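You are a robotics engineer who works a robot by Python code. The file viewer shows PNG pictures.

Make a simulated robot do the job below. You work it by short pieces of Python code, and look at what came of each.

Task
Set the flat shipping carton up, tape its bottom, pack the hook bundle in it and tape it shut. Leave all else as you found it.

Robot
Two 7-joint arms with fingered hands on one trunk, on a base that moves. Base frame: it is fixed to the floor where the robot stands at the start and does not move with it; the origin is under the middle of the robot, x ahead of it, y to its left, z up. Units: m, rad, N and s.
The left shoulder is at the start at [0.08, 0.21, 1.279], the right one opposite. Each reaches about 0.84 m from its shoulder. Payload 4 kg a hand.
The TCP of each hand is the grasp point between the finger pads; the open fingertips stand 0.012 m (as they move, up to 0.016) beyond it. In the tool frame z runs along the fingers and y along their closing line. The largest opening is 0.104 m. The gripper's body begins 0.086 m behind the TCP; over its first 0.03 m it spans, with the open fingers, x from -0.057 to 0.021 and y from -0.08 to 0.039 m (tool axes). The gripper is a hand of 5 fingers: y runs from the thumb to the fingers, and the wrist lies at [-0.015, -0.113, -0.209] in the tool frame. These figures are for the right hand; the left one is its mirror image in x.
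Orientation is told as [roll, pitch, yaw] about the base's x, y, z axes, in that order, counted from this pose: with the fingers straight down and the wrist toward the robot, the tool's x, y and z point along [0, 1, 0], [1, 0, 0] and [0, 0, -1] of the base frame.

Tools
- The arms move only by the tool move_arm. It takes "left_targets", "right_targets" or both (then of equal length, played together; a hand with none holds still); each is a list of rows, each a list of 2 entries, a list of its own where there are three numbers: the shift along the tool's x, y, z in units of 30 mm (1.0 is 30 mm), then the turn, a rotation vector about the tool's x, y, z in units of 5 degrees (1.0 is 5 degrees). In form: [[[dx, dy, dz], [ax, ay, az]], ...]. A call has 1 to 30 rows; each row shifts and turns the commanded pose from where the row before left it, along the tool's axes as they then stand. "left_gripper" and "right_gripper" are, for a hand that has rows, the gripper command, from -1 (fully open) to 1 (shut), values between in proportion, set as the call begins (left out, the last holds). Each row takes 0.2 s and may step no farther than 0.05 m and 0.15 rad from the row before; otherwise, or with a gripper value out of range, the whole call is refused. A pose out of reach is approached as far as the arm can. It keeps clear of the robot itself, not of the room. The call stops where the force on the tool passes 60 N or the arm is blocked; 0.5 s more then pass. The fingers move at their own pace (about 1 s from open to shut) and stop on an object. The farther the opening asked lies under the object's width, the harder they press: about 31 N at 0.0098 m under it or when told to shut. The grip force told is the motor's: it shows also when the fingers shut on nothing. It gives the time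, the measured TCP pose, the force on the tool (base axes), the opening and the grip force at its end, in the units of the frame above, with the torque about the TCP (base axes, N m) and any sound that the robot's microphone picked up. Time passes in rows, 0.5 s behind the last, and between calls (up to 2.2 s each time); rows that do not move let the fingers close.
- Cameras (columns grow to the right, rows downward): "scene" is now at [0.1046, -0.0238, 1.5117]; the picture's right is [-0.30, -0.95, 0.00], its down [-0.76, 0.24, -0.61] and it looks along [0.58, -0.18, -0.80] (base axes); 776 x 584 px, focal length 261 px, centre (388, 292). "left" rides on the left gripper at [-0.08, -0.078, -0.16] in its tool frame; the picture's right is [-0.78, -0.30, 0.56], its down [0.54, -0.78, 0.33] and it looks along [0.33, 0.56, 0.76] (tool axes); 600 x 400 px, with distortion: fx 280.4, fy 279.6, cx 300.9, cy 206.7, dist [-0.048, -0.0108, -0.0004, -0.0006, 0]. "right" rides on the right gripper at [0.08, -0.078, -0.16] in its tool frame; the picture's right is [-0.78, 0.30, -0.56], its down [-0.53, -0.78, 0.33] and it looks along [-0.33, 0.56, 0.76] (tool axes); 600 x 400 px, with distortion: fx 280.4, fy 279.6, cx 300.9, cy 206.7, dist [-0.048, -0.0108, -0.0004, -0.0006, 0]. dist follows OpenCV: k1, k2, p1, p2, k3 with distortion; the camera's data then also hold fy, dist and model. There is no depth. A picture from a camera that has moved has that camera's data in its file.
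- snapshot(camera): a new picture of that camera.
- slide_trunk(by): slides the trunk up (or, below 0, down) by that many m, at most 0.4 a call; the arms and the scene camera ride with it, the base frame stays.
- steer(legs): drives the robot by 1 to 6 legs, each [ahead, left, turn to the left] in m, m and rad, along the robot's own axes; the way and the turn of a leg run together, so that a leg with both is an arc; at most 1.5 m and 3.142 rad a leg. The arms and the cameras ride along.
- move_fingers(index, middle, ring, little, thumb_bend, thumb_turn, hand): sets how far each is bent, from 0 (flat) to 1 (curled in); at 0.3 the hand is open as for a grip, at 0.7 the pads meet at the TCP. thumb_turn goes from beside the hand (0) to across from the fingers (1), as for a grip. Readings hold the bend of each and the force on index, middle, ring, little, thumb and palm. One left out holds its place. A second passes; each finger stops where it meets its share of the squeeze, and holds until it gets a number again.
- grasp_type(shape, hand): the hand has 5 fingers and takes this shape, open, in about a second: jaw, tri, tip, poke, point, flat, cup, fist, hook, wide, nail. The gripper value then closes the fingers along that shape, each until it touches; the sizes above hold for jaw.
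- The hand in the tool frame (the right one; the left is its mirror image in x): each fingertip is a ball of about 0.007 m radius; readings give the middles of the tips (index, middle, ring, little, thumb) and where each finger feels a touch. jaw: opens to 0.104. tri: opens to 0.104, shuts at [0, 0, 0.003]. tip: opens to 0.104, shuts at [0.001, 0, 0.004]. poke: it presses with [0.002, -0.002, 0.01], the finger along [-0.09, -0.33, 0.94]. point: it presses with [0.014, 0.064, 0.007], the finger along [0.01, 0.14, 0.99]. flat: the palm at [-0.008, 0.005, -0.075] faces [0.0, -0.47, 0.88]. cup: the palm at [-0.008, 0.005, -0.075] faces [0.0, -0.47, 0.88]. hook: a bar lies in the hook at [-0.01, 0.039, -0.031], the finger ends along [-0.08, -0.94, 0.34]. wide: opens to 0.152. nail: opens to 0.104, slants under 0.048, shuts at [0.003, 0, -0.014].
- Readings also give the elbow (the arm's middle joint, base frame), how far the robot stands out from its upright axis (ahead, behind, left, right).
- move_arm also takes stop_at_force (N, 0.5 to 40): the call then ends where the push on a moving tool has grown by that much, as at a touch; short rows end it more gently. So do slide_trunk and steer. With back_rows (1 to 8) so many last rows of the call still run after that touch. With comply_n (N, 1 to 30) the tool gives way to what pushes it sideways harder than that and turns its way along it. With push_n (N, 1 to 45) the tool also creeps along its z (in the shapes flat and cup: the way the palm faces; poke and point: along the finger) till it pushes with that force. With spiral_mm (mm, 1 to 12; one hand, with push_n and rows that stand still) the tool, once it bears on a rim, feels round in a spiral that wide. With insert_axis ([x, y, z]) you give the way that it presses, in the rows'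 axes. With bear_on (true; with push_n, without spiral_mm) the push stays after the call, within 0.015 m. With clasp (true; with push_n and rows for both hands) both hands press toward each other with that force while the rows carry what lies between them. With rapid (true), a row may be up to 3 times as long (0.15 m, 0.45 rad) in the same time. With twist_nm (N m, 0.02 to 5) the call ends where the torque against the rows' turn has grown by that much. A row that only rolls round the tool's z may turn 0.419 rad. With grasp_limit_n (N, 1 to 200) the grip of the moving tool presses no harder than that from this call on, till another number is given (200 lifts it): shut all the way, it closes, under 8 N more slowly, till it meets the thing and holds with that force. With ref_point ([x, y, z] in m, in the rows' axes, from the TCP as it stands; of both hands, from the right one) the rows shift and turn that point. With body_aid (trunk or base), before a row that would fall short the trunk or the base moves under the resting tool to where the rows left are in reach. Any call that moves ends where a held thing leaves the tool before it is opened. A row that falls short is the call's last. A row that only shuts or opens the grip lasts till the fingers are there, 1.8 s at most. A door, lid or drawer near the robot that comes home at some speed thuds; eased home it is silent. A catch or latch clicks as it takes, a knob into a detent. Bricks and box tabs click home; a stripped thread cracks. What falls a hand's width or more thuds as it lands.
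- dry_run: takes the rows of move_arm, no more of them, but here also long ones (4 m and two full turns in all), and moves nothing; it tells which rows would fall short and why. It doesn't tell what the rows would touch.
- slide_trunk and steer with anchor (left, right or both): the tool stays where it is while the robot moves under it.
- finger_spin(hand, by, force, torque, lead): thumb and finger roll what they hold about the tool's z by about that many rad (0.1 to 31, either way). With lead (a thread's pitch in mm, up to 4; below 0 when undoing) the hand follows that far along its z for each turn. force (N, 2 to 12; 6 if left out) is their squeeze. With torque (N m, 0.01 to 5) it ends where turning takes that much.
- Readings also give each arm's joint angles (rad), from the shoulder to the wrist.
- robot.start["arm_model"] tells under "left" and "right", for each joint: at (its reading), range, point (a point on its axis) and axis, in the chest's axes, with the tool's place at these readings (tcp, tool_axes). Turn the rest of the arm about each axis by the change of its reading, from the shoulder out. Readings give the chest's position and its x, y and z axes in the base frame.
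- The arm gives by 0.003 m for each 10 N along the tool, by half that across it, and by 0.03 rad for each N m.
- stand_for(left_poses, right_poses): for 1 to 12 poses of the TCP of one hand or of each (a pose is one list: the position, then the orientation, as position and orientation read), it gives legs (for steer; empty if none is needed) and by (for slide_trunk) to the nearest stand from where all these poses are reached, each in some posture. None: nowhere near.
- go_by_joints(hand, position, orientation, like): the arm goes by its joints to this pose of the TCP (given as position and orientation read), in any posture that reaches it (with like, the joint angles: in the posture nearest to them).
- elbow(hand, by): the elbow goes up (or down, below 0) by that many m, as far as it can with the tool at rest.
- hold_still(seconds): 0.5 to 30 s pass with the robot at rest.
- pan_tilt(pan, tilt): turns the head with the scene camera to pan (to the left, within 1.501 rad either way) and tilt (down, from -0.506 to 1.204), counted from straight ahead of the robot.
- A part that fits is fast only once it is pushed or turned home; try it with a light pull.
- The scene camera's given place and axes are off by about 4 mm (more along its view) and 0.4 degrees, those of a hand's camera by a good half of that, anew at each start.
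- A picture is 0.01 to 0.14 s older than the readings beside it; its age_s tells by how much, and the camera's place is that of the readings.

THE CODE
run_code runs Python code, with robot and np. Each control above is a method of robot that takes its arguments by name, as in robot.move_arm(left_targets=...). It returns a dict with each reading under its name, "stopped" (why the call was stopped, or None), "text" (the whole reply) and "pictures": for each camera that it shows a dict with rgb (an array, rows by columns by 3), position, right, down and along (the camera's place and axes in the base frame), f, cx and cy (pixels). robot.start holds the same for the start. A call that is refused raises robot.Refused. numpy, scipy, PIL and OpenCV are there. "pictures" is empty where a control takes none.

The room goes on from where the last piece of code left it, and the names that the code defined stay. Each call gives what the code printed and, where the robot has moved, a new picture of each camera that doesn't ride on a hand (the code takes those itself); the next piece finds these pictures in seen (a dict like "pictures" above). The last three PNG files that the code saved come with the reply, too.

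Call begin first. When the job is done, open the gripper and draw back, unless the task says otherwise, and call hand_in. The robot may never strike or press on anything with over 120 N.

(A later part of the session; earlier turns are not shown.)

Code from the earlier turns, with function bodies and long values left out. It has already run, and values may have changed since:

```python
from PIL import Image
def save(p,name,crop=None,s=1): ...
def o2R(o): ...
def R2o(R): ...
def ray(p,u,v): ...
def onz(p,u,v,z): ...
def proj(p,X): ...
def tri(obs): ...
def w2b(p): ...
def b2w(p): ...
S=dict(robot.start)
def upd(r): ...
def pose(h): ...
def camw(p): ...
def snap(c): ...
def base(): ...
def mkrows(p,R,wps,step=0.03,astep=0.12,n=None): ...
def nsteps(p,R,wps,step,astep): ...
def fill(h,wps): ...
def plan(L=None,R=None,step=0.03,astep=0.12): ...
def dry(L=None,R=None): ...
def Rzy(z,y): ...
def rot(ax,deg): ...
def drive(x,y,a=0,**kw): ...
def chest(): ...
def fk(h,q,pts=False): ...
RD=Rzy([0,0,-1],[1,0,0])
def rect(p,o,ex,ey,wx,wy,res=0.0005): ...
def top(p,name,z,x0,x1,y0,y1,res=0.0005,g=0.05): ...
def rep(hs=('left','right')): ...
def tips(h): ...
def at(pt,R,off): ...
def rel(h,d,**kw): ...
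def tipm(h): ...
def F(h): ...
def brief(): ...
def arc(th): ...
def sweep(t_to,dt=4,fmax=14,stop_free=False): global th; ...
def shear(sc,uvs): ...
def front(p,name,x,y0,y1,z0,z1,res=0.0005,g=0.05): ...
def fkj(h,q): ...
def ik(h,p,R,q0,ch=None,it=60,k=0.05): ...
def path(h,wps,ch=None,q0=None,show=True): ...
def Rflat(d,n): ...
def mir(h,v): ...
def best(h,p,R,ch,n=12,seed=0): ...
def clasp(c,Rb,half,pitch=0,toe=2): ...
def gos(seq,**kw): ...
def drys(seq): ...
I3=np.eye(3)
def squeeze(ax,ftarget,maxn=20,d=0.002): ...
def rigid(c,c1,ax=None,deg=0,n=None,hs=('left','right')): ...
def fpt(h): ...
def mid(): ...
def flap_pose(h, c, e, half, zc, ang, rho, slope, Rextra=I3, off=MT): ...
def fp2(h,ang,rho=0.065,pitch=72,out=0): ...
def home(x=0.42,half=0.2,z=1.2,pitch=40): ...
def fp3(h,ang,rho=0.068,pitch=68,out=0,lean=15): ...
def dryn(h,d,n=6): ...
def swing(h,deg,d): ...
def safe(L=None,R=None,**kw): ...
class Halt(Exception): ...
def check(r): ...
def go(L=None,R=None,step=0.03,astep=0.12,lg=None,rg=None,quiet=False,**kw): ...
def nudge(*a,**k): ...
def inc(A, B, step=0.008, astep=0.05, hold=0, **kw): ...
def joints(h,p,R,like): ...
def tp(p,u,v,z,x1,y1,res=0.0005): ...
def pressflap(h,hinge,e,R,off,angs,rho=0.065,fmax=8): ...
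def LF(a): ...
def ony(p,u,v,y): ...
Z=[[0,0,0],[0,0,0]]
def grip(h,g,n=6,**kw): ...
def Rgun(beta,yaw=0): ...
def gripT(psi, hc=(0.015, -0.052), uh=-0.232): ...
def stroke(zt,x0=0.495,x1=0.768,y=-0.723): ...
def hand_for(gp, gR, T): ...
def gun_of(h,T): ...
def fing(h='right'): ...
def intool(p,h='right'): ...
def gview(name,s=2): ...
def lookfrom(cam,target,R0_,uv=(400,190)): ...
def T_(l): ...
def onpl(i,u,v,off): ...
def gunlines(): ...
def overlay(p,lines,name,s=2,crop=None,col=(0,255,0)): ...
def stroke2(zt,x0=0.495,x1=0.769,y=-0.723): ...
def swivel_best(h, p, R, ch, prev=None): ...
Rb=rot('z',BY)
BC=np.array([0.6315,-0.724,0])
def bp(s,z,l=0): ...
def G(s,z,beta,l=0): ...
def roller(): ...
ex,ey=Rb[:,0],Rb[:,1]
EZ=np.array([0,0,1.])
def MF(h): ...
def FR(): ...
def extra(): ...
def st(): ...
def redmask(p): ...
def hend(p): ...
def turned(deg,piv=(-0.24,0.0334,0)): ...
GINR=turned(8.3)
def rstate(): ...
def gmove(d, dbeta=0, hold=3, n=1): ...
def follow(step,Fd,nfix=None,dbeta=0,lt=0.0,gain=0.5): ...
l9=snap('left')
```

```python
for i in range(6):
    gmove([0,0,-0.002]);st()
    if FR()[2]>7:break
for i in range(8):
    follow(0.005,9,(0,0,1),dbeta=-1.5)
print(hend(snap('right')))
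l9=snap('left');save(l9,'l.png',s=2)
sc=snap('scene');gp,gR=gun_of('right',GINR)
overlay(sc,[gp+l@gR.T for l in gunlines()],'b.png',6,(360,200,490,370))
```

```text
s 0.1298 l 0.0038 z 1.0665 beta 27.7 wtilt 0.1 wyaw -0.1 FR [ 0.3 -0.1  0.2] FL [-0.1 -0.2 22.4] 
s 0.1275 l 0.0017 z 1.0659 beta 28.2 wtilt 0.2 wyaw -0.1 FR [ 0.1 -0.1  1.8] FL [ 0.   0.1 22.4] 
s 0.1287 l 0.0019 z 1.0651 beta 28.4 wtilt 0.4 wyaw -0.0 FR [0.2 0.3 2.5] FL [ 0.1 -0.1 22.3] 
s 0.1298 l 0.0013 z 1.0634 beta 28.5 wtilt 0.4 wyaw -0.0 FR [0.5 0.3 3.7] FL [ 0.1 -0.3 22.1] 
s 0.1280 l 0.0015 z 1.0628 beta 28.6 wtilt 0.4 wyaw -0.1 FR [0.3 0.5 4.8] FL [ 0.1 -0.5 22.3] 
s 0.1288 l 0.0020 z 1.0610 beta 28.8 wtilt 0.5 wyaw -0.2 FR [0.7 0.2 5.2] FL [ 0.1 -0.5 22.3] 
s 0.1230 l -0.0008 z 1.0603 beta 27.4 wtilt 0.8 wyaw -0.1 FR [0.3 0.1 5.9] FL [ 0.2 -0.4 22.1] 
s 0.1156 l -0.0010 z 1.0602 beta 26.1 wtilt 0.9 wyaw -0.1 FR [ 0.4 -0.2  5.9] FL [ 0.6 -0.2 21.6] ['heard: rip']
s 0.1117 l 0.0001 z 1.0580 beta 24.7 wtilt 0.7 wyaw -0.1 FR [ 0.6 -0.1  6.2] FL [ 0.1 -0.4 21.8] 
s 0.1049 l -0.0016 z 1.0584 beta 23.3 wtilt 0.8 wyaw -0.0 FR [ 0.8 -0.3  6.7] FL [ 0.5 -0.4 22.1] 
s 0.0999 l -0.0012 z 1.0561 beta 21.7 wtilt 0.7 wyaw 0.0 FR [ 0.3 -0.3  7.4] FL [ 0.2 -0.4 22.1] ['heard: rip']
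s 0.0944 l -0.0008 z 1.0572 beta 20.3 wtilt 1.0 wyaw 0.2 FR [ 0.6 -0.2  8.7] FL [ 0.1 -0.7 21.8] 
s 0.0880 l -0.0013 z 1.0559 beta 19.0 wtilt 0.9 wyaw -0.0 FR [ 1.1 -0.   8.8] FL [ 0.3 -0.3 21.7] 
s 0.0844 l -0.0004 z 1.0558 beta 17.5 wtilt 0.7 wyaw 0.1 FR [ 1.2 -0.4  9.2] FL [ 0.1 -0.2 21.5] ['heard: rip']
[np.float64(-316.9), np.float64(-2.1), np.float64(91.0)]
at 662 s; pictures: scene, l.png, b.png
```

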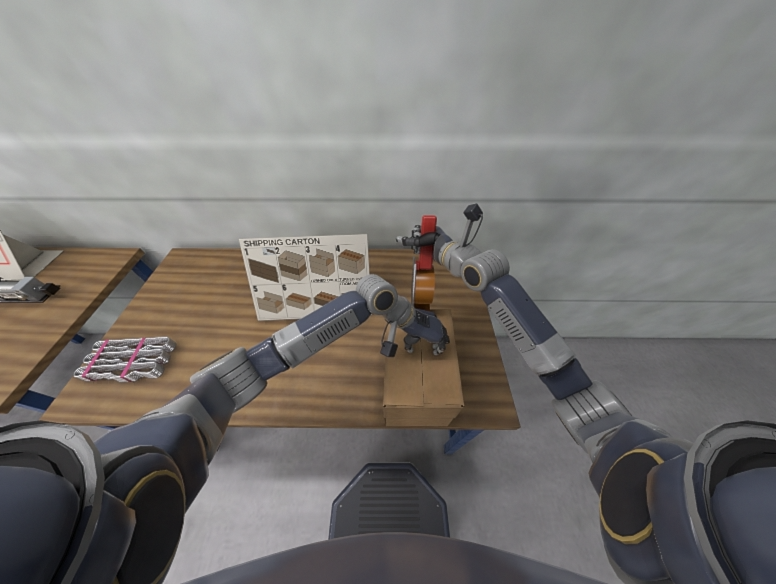

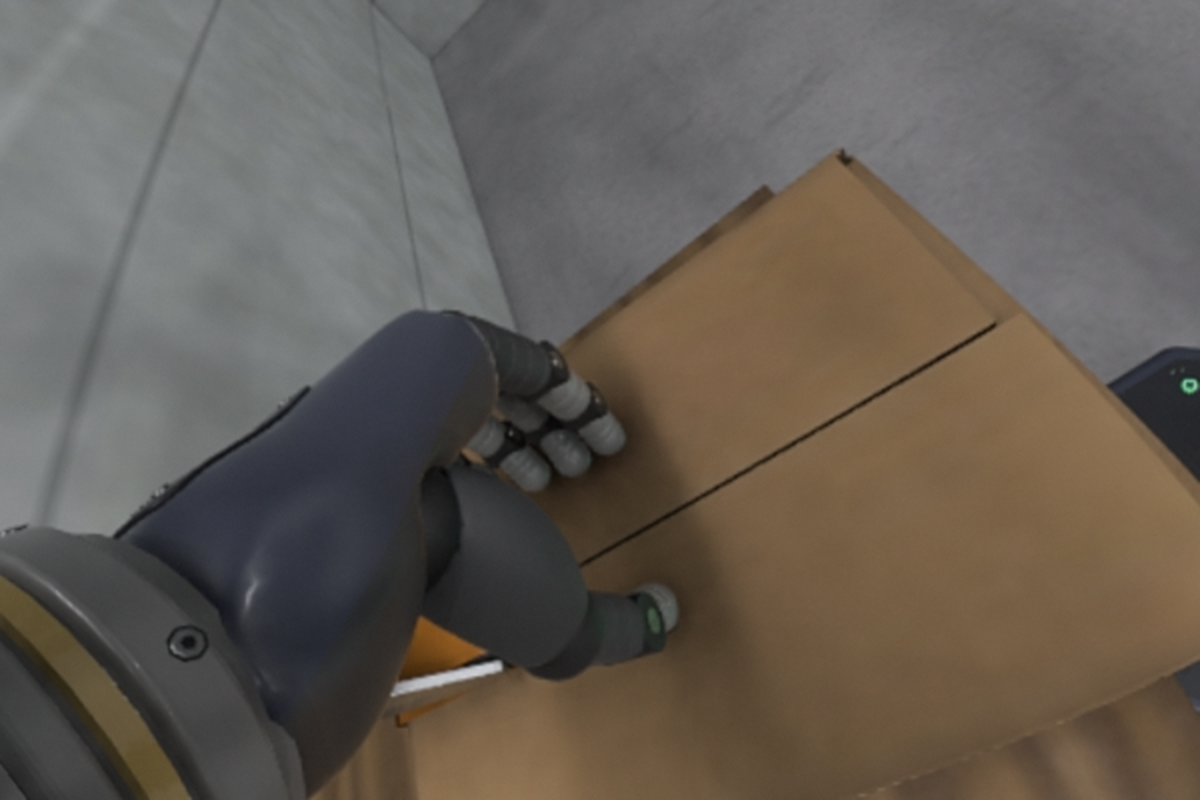

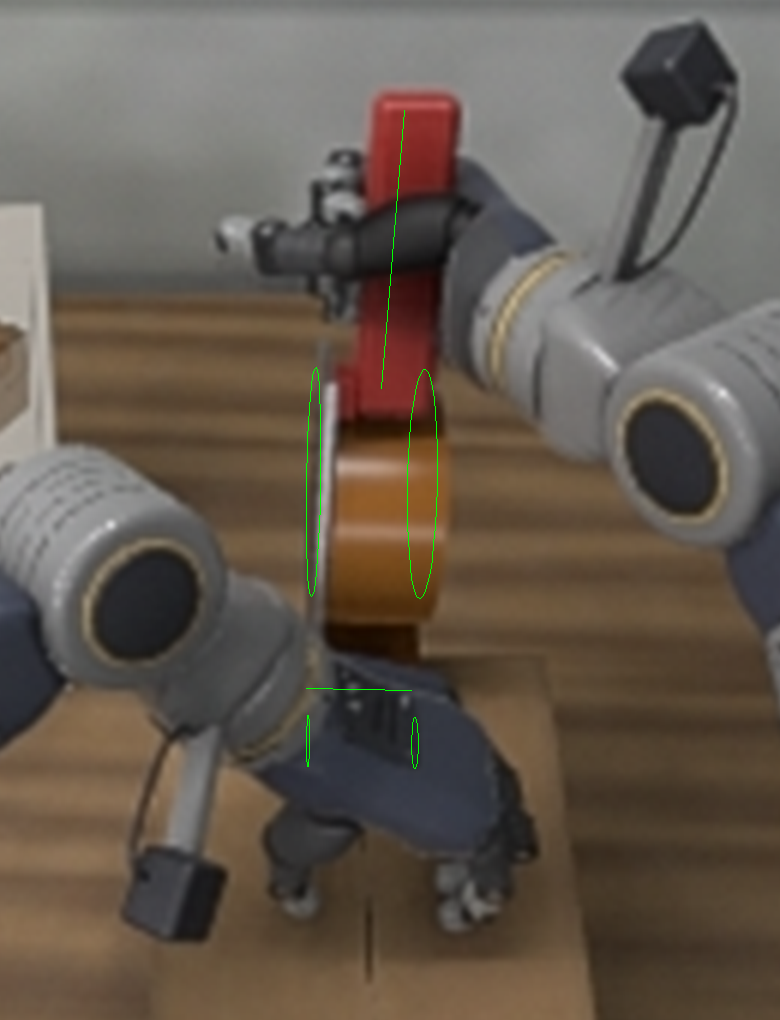

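```python
for i in range(3):
    follow(0.0,12.5,(0,0,1))
nudge(dl=[-0.0,0,0.012],n=4,hold=3);st()
nudge(dl=[-0.04,0,0.025],n=4,hold=3);st()
safe(L=(bp(-0.03,1.1,0.17),rot('x',-20)@rot('z',-80)@RD),step=0.02);upd(robot.hold_still(seconds=0.6));st()
l9=snap('left');save(l9,'l.png',s=2)
sc=snap('scene');save(sc,'b.png',(360,200,490,440),5)
```

```text
s 0.0843 l -0.0007 z 1.0555 beta 17.5 wtilt 0.8 wyaw 0.1 FR [0.8 0.4 9.3] FL [ 0.  -0.4 22.2] 
s 0.0839 l -0.0002 z 1.0556 beta 17.6 wtilt 0.7 wyaw -0.1 FR [1.4 0.2 9.2] FL [-0.  -0.3 21.6] 
s 0.0844 l 0.0011 z 1.0530 beta 17.6 wtilt 0.7 wyaw 0.1 FR [ 1.4 -0.2  9.8] FL [ 0.3  0.  21.8] 
s 0.0846 l 0.0013 z 1.0549 beta 17.8 wtilt 0.7 wyaw -0.0 FR [ 0.9 -0.4  9.6] FL [-0.1 -0.1  0.2] 
s 0.0843 l 0.0014 z 1.0547 beta 17.8 wtilt 0.7 wyaw -0.0 FR [ 1.6 -0.3  9.5] FL [ 0.1  0.1 -0.2] 
left p [ 0.6076 -0.5538  1.1028] y [ 0.17 -0.93  0.34] z [ 0.   -0.34 -0.94] F [ 0.1  0.7 -1. ] T [-0.01  0.03 -0.02] w 0.0521 g 0.2 ff [0.0, 0.0, 0.0, 0.0, 0.0, 0.1] q [ 1.23  0.45 -1.38  1.71  1.38 -1.41 -1.14] elb [ 0.32 -0.3   1.18]
  | right_touch: [[0.0033, -0.0094, -0.0521], [-0.0082, -0.0148, -0.0509], [-0.0233, -0.0195, -0.0521], [-0.0318, -0.018, -0.052], [-0.0027, -0.0214, -0.0558]]
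s 0.0842 l 0.0000 z 1.0542 beta 17.7 wtilt 0.8 wyaw 0.2 FR [ 1.3 -0.2  9. ] FL [-0.3 -0.1 -0.1]
at 672 s; pictures: scene, l.png, b.png
```

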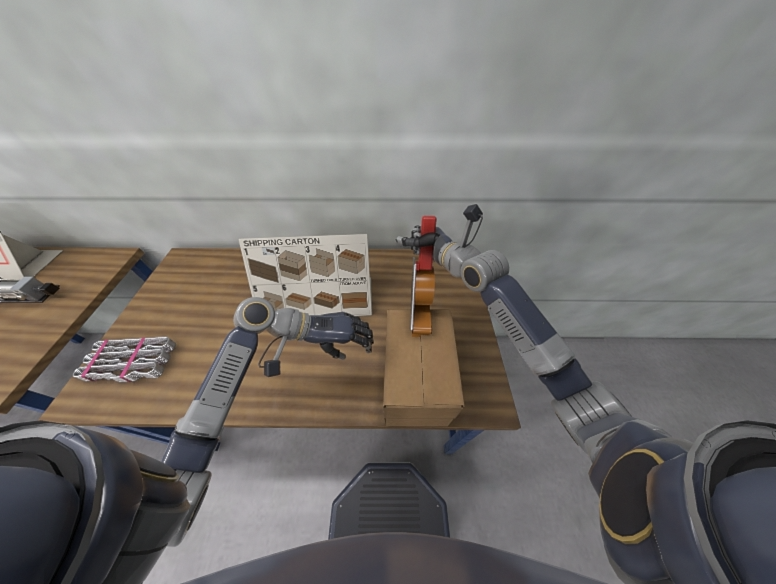

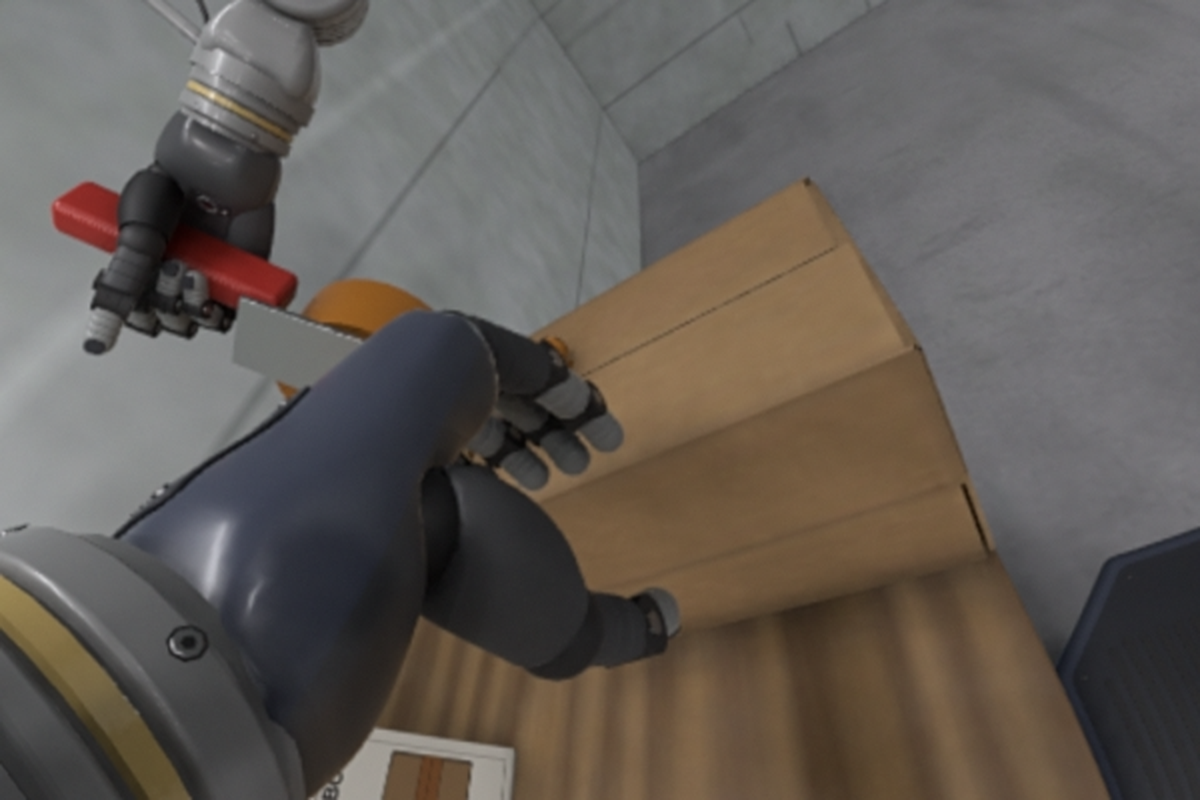

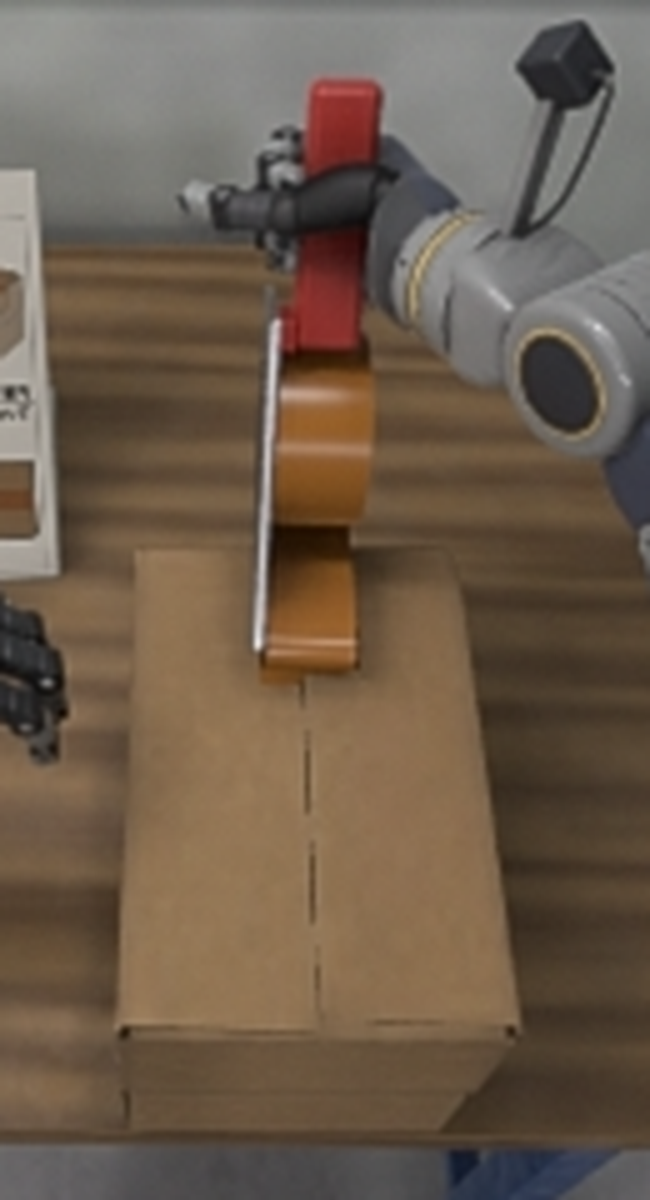

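```python
safe(L=(bp(0.12,1.13,0.17),rot('x',-15)@rot('z',-85)@RD),step=0.02,quiet=True)
l9=snap('left')
def fit_turn(p,uv,s=2):
    # turn in the fist that puts the plate tip at pixel uv
    global GINR
    best_=None
    for d in np.arange(-15,15,0.2):
        gp,gR=gun_of('right',turned(d));e=np.linalg.norm(proj(p,gp+gR@[0.002,-0.0013,-0.0285])[0]-np.array(uv)/s)
        if best_ is None or e<best_[0]: best_=(e,d)
    GINR=turned(best_[1]);print('turn',best_,roller())
GINR=turned(3);gp,gR=gun_of('right',GINR)
overlay(l9,[gp+l@gR.T for l in gunlines()[:3]],'l.png',2);save(l9,'a.png',(300,80,480,260),6)
```

```text
at 674 s; pictures: scene, l.png, a.png
```

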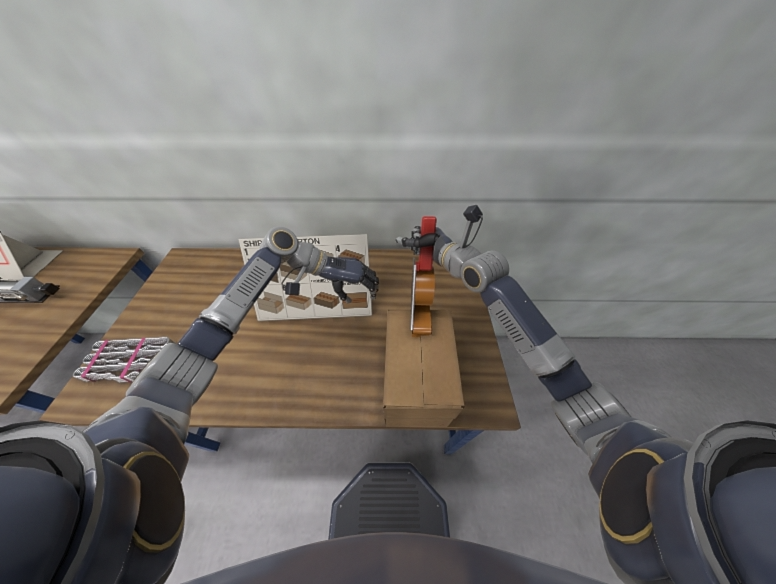

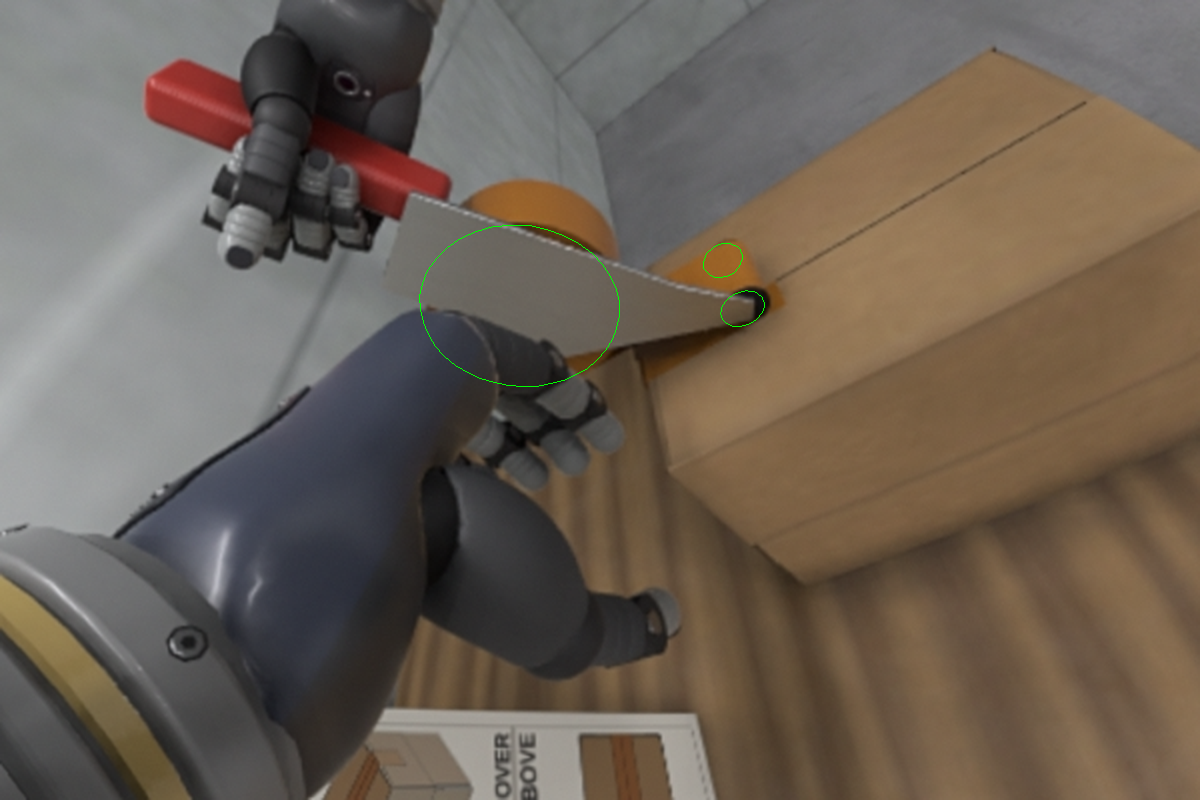

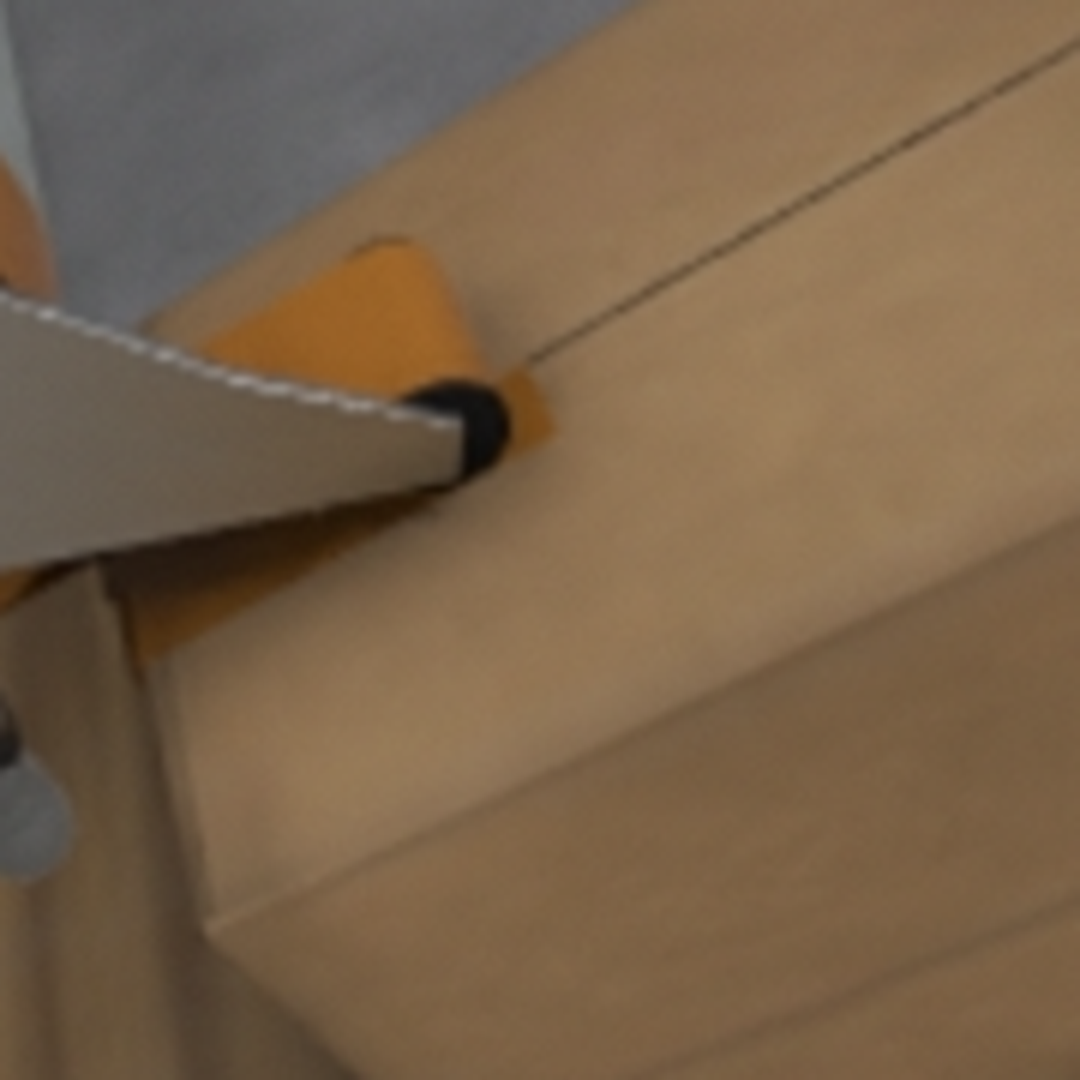

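```python
fit_turn(l9,(300+462/6,80+447/6),1)
ims=[]
for i in range(8):
    follow(0.005,11,(0,0,1),dbeta=-2)
    sc=snap('scene');ims.append(np.asarray(sc['rgb'])[300:380,395:455])
Image.fromarray(np.vstack([np.hstack(ims[:4]),np.hstack(ims[4:])]).astype(np.uint8)).resize((1440,960),Image.LANCZOS).save('b.png')
l9=snap('left');save(l9,'a.png',(290,40,510,260),5)
```

```text
turn (np.float64(1.915045933139213), np.float64(2.199999999999939)) s 0.0614 l 0.0005 z 1.0664 beta 23.8 wtilt 0.8 wyaw 0.1
s 0.0566 l 0.0007 z 1.0657 beta 21.9 wtilt 0.7 wyaw 0.0 FR [ 0.8 -0.   9.2] FL [-0.  -0.1  0. ] 
s 0.0510 l 0.0010 z 1.0646 beta 20.0 wtilt 0.9 wyaw 0.1 FR [ 1.3  0.1 11.4] FL [-0.4  0.1  0.1] 
s 0.0465 l -0.0004 z 1.0647 beta 17.9 wtilt 0.8 wyaw -0.2 FR [ 0.5 -0.2  9.7] FL [0.2 0.  0.1] 
s 0.0406 l 0.0005 z 1.0640 beta 15.9 wtilt 0.9 wyaw -0.3 FR [ 0.9 -0.  12. ] FL [ 0.1  0.2 -0.2] ['heard: rip']
s 0.0349 l 0.0003 z 1.0631 beta 13.9 wtilt 0.8 wyaw -0.2 FR [ 1.  -0.1 13.2] FL [-0.2 -0.2 -0. ] 
s 0.0314 l -0.0009 z 1.0641 beta 11.8 wtilt 0.9 wyaw -0.3 FR [ 0.8 -0.1 13. ] FL [-0.1  0.1 -0.2] 
s 0.0250 l -0.0008 z 1.0638 beta 9.7 wtilt 0.8 wyaw -0.3 FR [ 1.6  0.1 14.8] FL [-0.  -0.   0.1] ['heard: rip']
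s 0.0183 l -0.0014 z 1.0644 beta 7.8 wtilt 1.1 wyaw -0.4 FR [ 0.9 -0.2 14.6] FL [ 0.  -0.2  0.3]
at 683 s; pictures: scene, b.png, a.png
```

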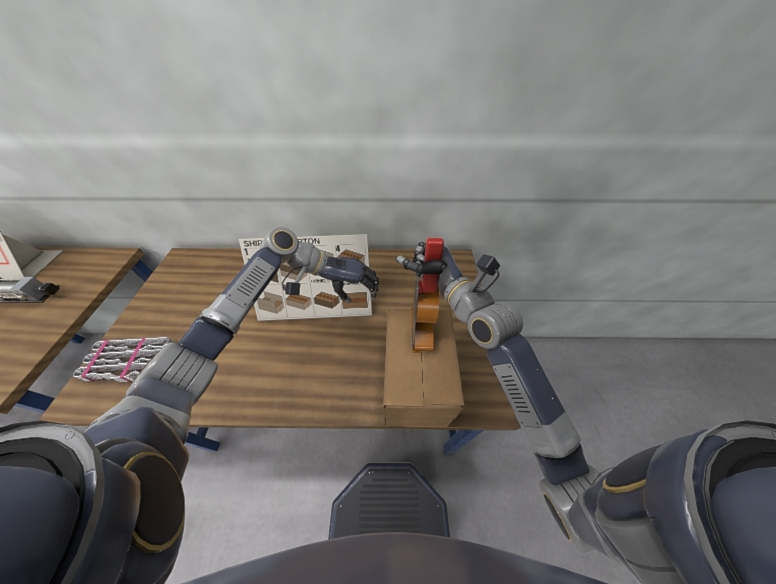

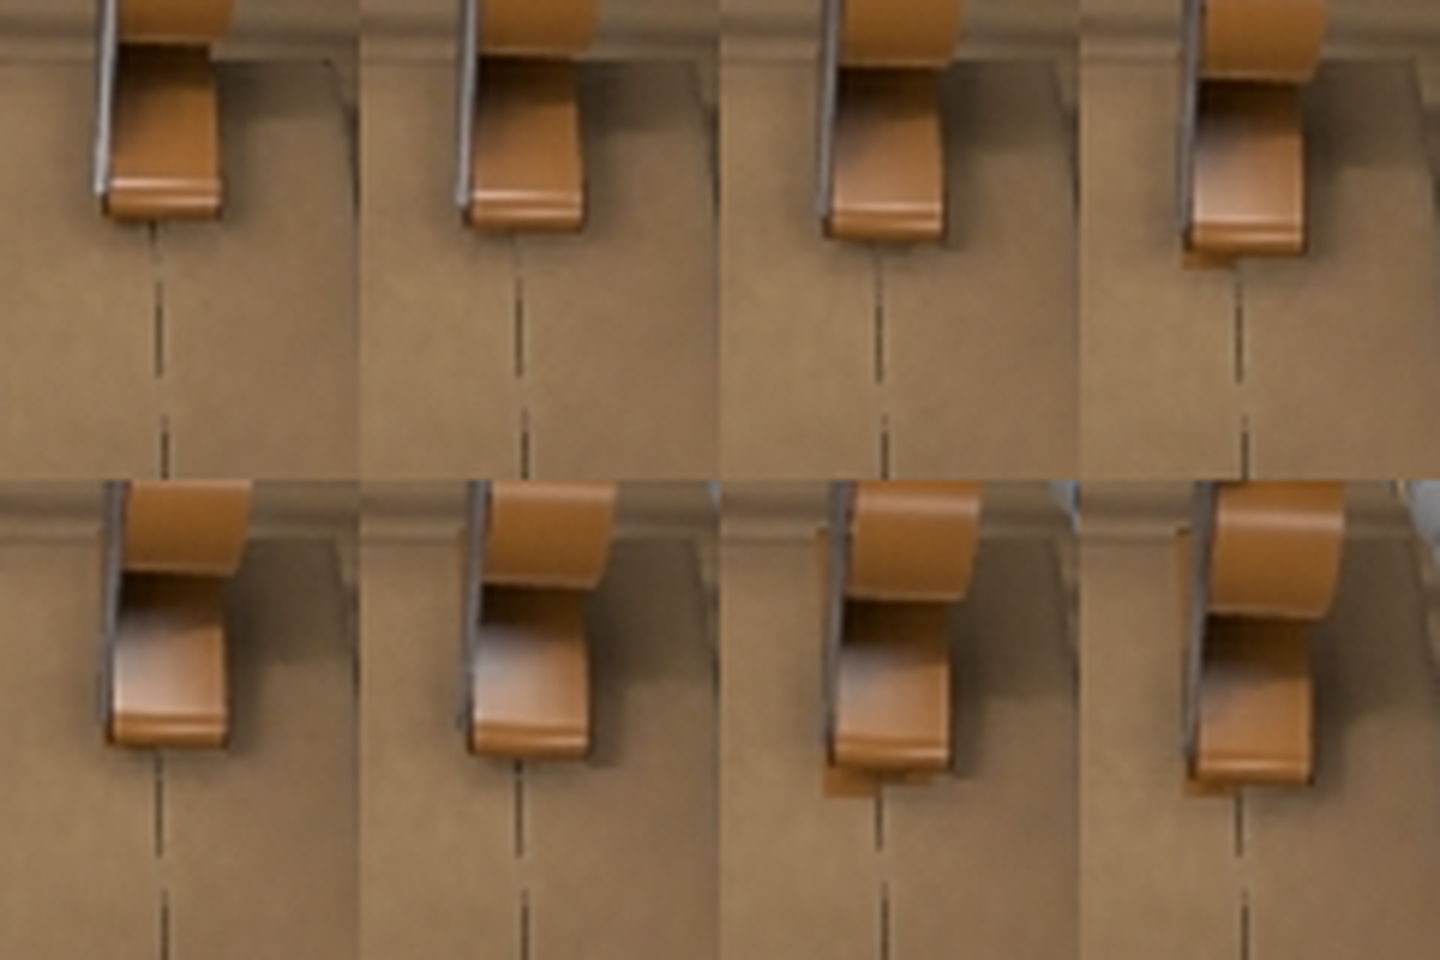

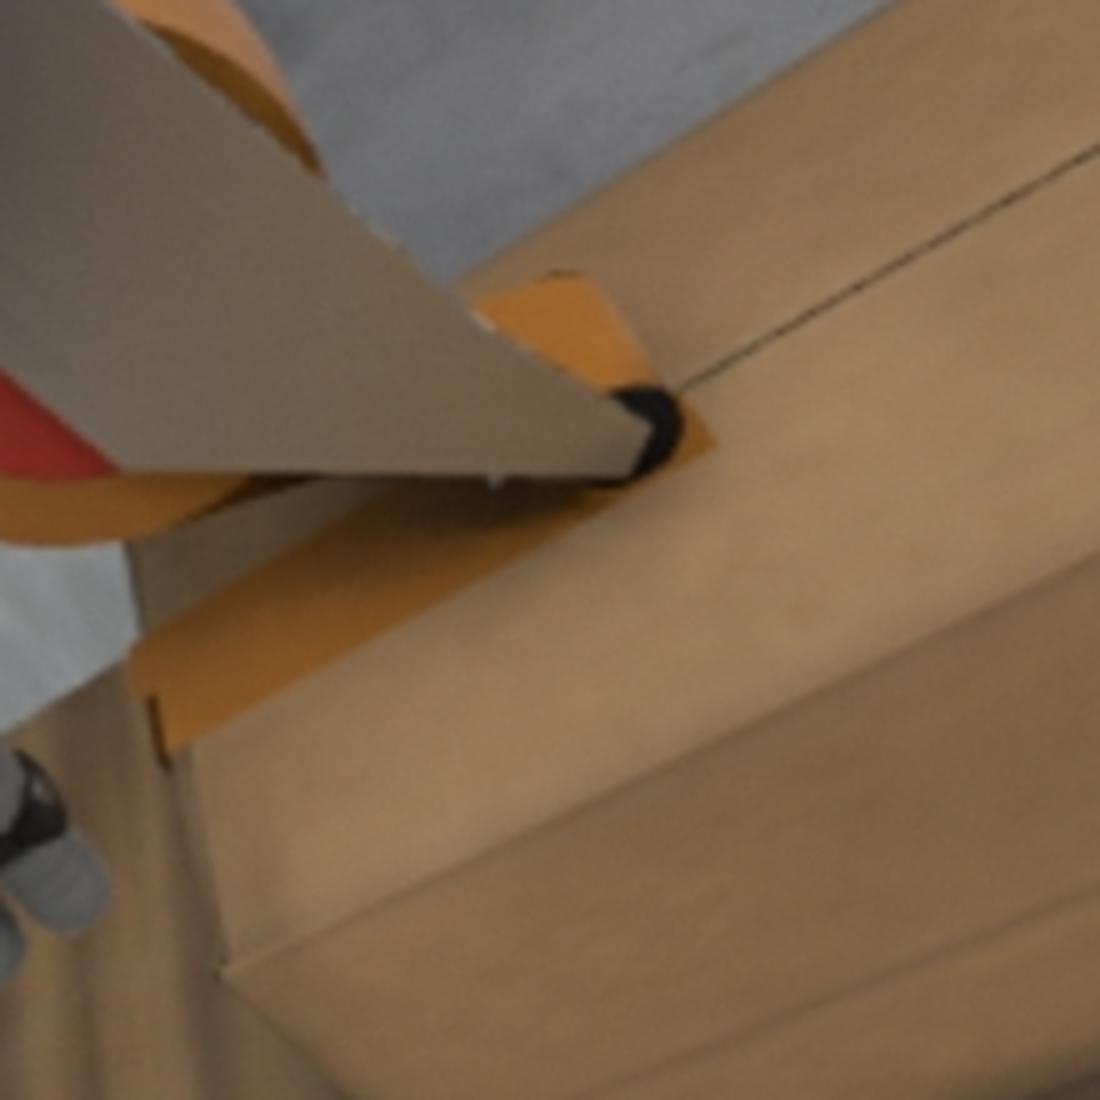

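```python
follow(0.0,10,(0,0,1),lt=0.003);rep('right')
for k in range(3):
    upd(robot.steer(legs=[[-0.07,-0.012,0]],anchor='right'));upd(robot.hold_still(seconds=0.6));print(base(),S['stopped']);st();rep('right')
    follow(0.0,10,(0,0,1),lt=0.003)
    if abs(FR()[1])>4 or FR()[2]>22 or FR()[2]<3:break
```

```text
s 0.0183 l -0.0009 z 1.0643 beta 7.7 wtilt 1.0 wyaw -0.5 FR [ 0.3  0.  12. ] FL [0.4 0.1 0. ] 
right p [ 0.748  -0.6651  1.2943] y [ 0.92 -0.37 -0.07] z [ 0.37  0.93 -0.06] F [0.6 0.2 7.9] T [-0.4   1.07  0.05] w 0.0357 g 59.1 ff [9.8, 9.5, 10.0, 12.1, 20.4, 56.5] q [ 1.11  0.3  -1.41  1.94  0.55 -0.51  1.38] elb [ 0.32 -0.94  1.16]
  | left_mean force: [0.36, -0.01, 0.04]
  | right_mean force: [0.21, 0.05, 7.84]
  | right_touch: [[0.0042, -0.0094, -0.0508], [-0.0079, -0.0154, -0.0511], [-0.0239, -0.0189, -0.0521], [-0.0318, -0.0179, -0.0527], [-0.0042, -0.0225, -0.0544]]
[ 0.146  -0.6544  0.01  ] None
s 0.0171 l -0.0022 z 1.0653 beta 8.8 wtilt 1.3 wyaw -0.2 FR [-0.2 -0.3  4.8] FL [-0.3  0.   0.1] 
right p [ 0.7508 -0.6648  1.2931] y [ 0.93 -0.37 -0.09] z [ 0.36  0.93 -0.07] F [-0.8  0.2 -1.7] T [0.09 0.18 0.02] w 0.0357 g 57.9 ff [9.5, 9.5, 9.8, 12.4, 21.4, 51.9] q [ 0.69  0.52 -1.09  1.7   0.52 -0.45  1.56] elb [ 0.33 -0.97  1.19]
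  | left_mean force: [-0.28, 0.12, 0.14]
  | right_mean force: [-0.29, -0.07, 0.67]
  | right_touch: [[0.0037, -0.01, -0.0519], [-0.008, -0.0152, -0.0512], [-0.0238, -0.0198, -0.0525], [-0.0323, -0.018, -0.0515], [-0.0045, -0.0217, -0.0557]]
s 0.0173 l -0.0021 z 1.0653 beta 8.7 wtilt 1.4 wyaw -0.3 FR [0.2 0.2 5. ] FL [ 0.   0.4 -0.2] 
[ 0.0824 -0.6637  0.009 ] None
s 0.0161 l -0.0020 z 1.0658 beta 9.2 wtilt 1.4 wyaw -0.2 FR [ 0.2 -0.3  1.9] FL [-0.2 -0.4  0.1] 
right p [ 0.7516 -0.6642  1.2927] y [ 0.92 -0.37 -0.09] z [ 0.36  0.93 -0.08] F [ 0.  -0.5 -2.8] T [ 0.21 -0.06  0.05] w 0.0356 g 56.3 ff [9.4, 9.4, 9.8, 12.4, 21.5, 50.2] q [ 0.48  0.72 -1.    1.41  0.6  -0.35  1.6 ] elb [ 0.32 -0.98  1.22]
  | left_mean force: [-0.29, -0.33, 0.07]
  | right_mean force: [0.08, -0.24, -2.18]
  | right_touch: [[0.0045, -0.0099, -0.0516], [-0.0083, -0.0152, -0.05], [-0.0236, -0.0187, -0.0524], [-0.0327, -0.0182, -0.0523], [-0.004, -0.0225, -0.0562]]
s 0.0156 l -0.0011 z 1.0660 beta 9.3 wtilt 1.5 wyaw -0.2 FR [ 0.7 -0.2  3.6] FL [ 0.3 -0.1 -0.2] 
[ 0.0095 -0.6784  0.014 ] None
s 0.0138 l -0.0027 z 1.0657 beta 9.7 wtilt 1.8 wyaw -0.2 FR [ 0.  -0.1  1.8] FL [0.  0.  0.4] 
right p [ 0.7512 -0.6635  1.2913] y [ 0.92 -0.37 -0.1 ] z [ 0.36  0.93 -0.09] F [-0.2  0.3 -2.8] T [ 0.21 -0.04 -0.01] w 0.0357 g 56.3 ff [9.4, 9.3, 9.8, 12.4, 21.4, 50.1] q [ 0.34  0.98 -1.07  1.04  0.85 -0.18  1.56] elb [ 0.31 -0.98  1.28]
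  | left_mean force: [0.03, 0.0, 0.35]
  | right_mean force: [-0.05, 0.02, -2.32]
  | right_touch: [[0.0037, -0.0106, -0.0512], [-0.0081, -0.0155, -0.0509], [-0.0241, -0.018, -0.0516], [-0.0327, -0.0182, -0.0521], [-0.0036, -0.0219, -0.056]]
s 0.0136 l -0.0031 z 1.0653 beta 9.9 wtilt 1.9 wyaw -0.1 FR [ 0.5 -0.3  4. ] FL [ 0.3  0.1 -0.2]
at 695 s; pictures: scene
```

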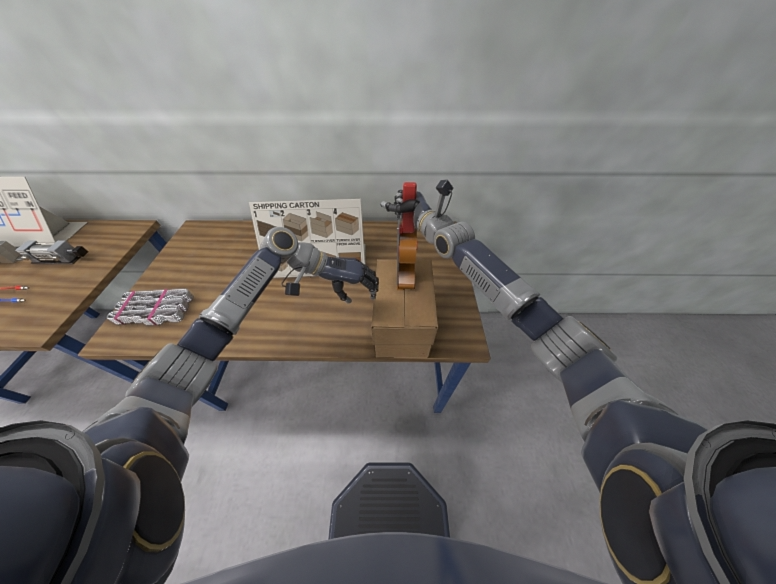

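```python
import time
print(st())
```

```text
s 0.0136 l -0.0031 z 1.0653 beta 9.9 wtilt 1.9 wyaw -0.1 FR [ 0.5 -0.3  4. ] FL [ 0.3  0.1 -0.2] 
None
at 695 s; pictures: none, as the robot has not moved
```

```python
save(snap('scene'),'a.png',s=2);save(snap('left'),'b.png',s=2);save(snap('right'),'c.png',s=2)
```

```text
at 695 s; pictures: a.png, b.png, c.png
```

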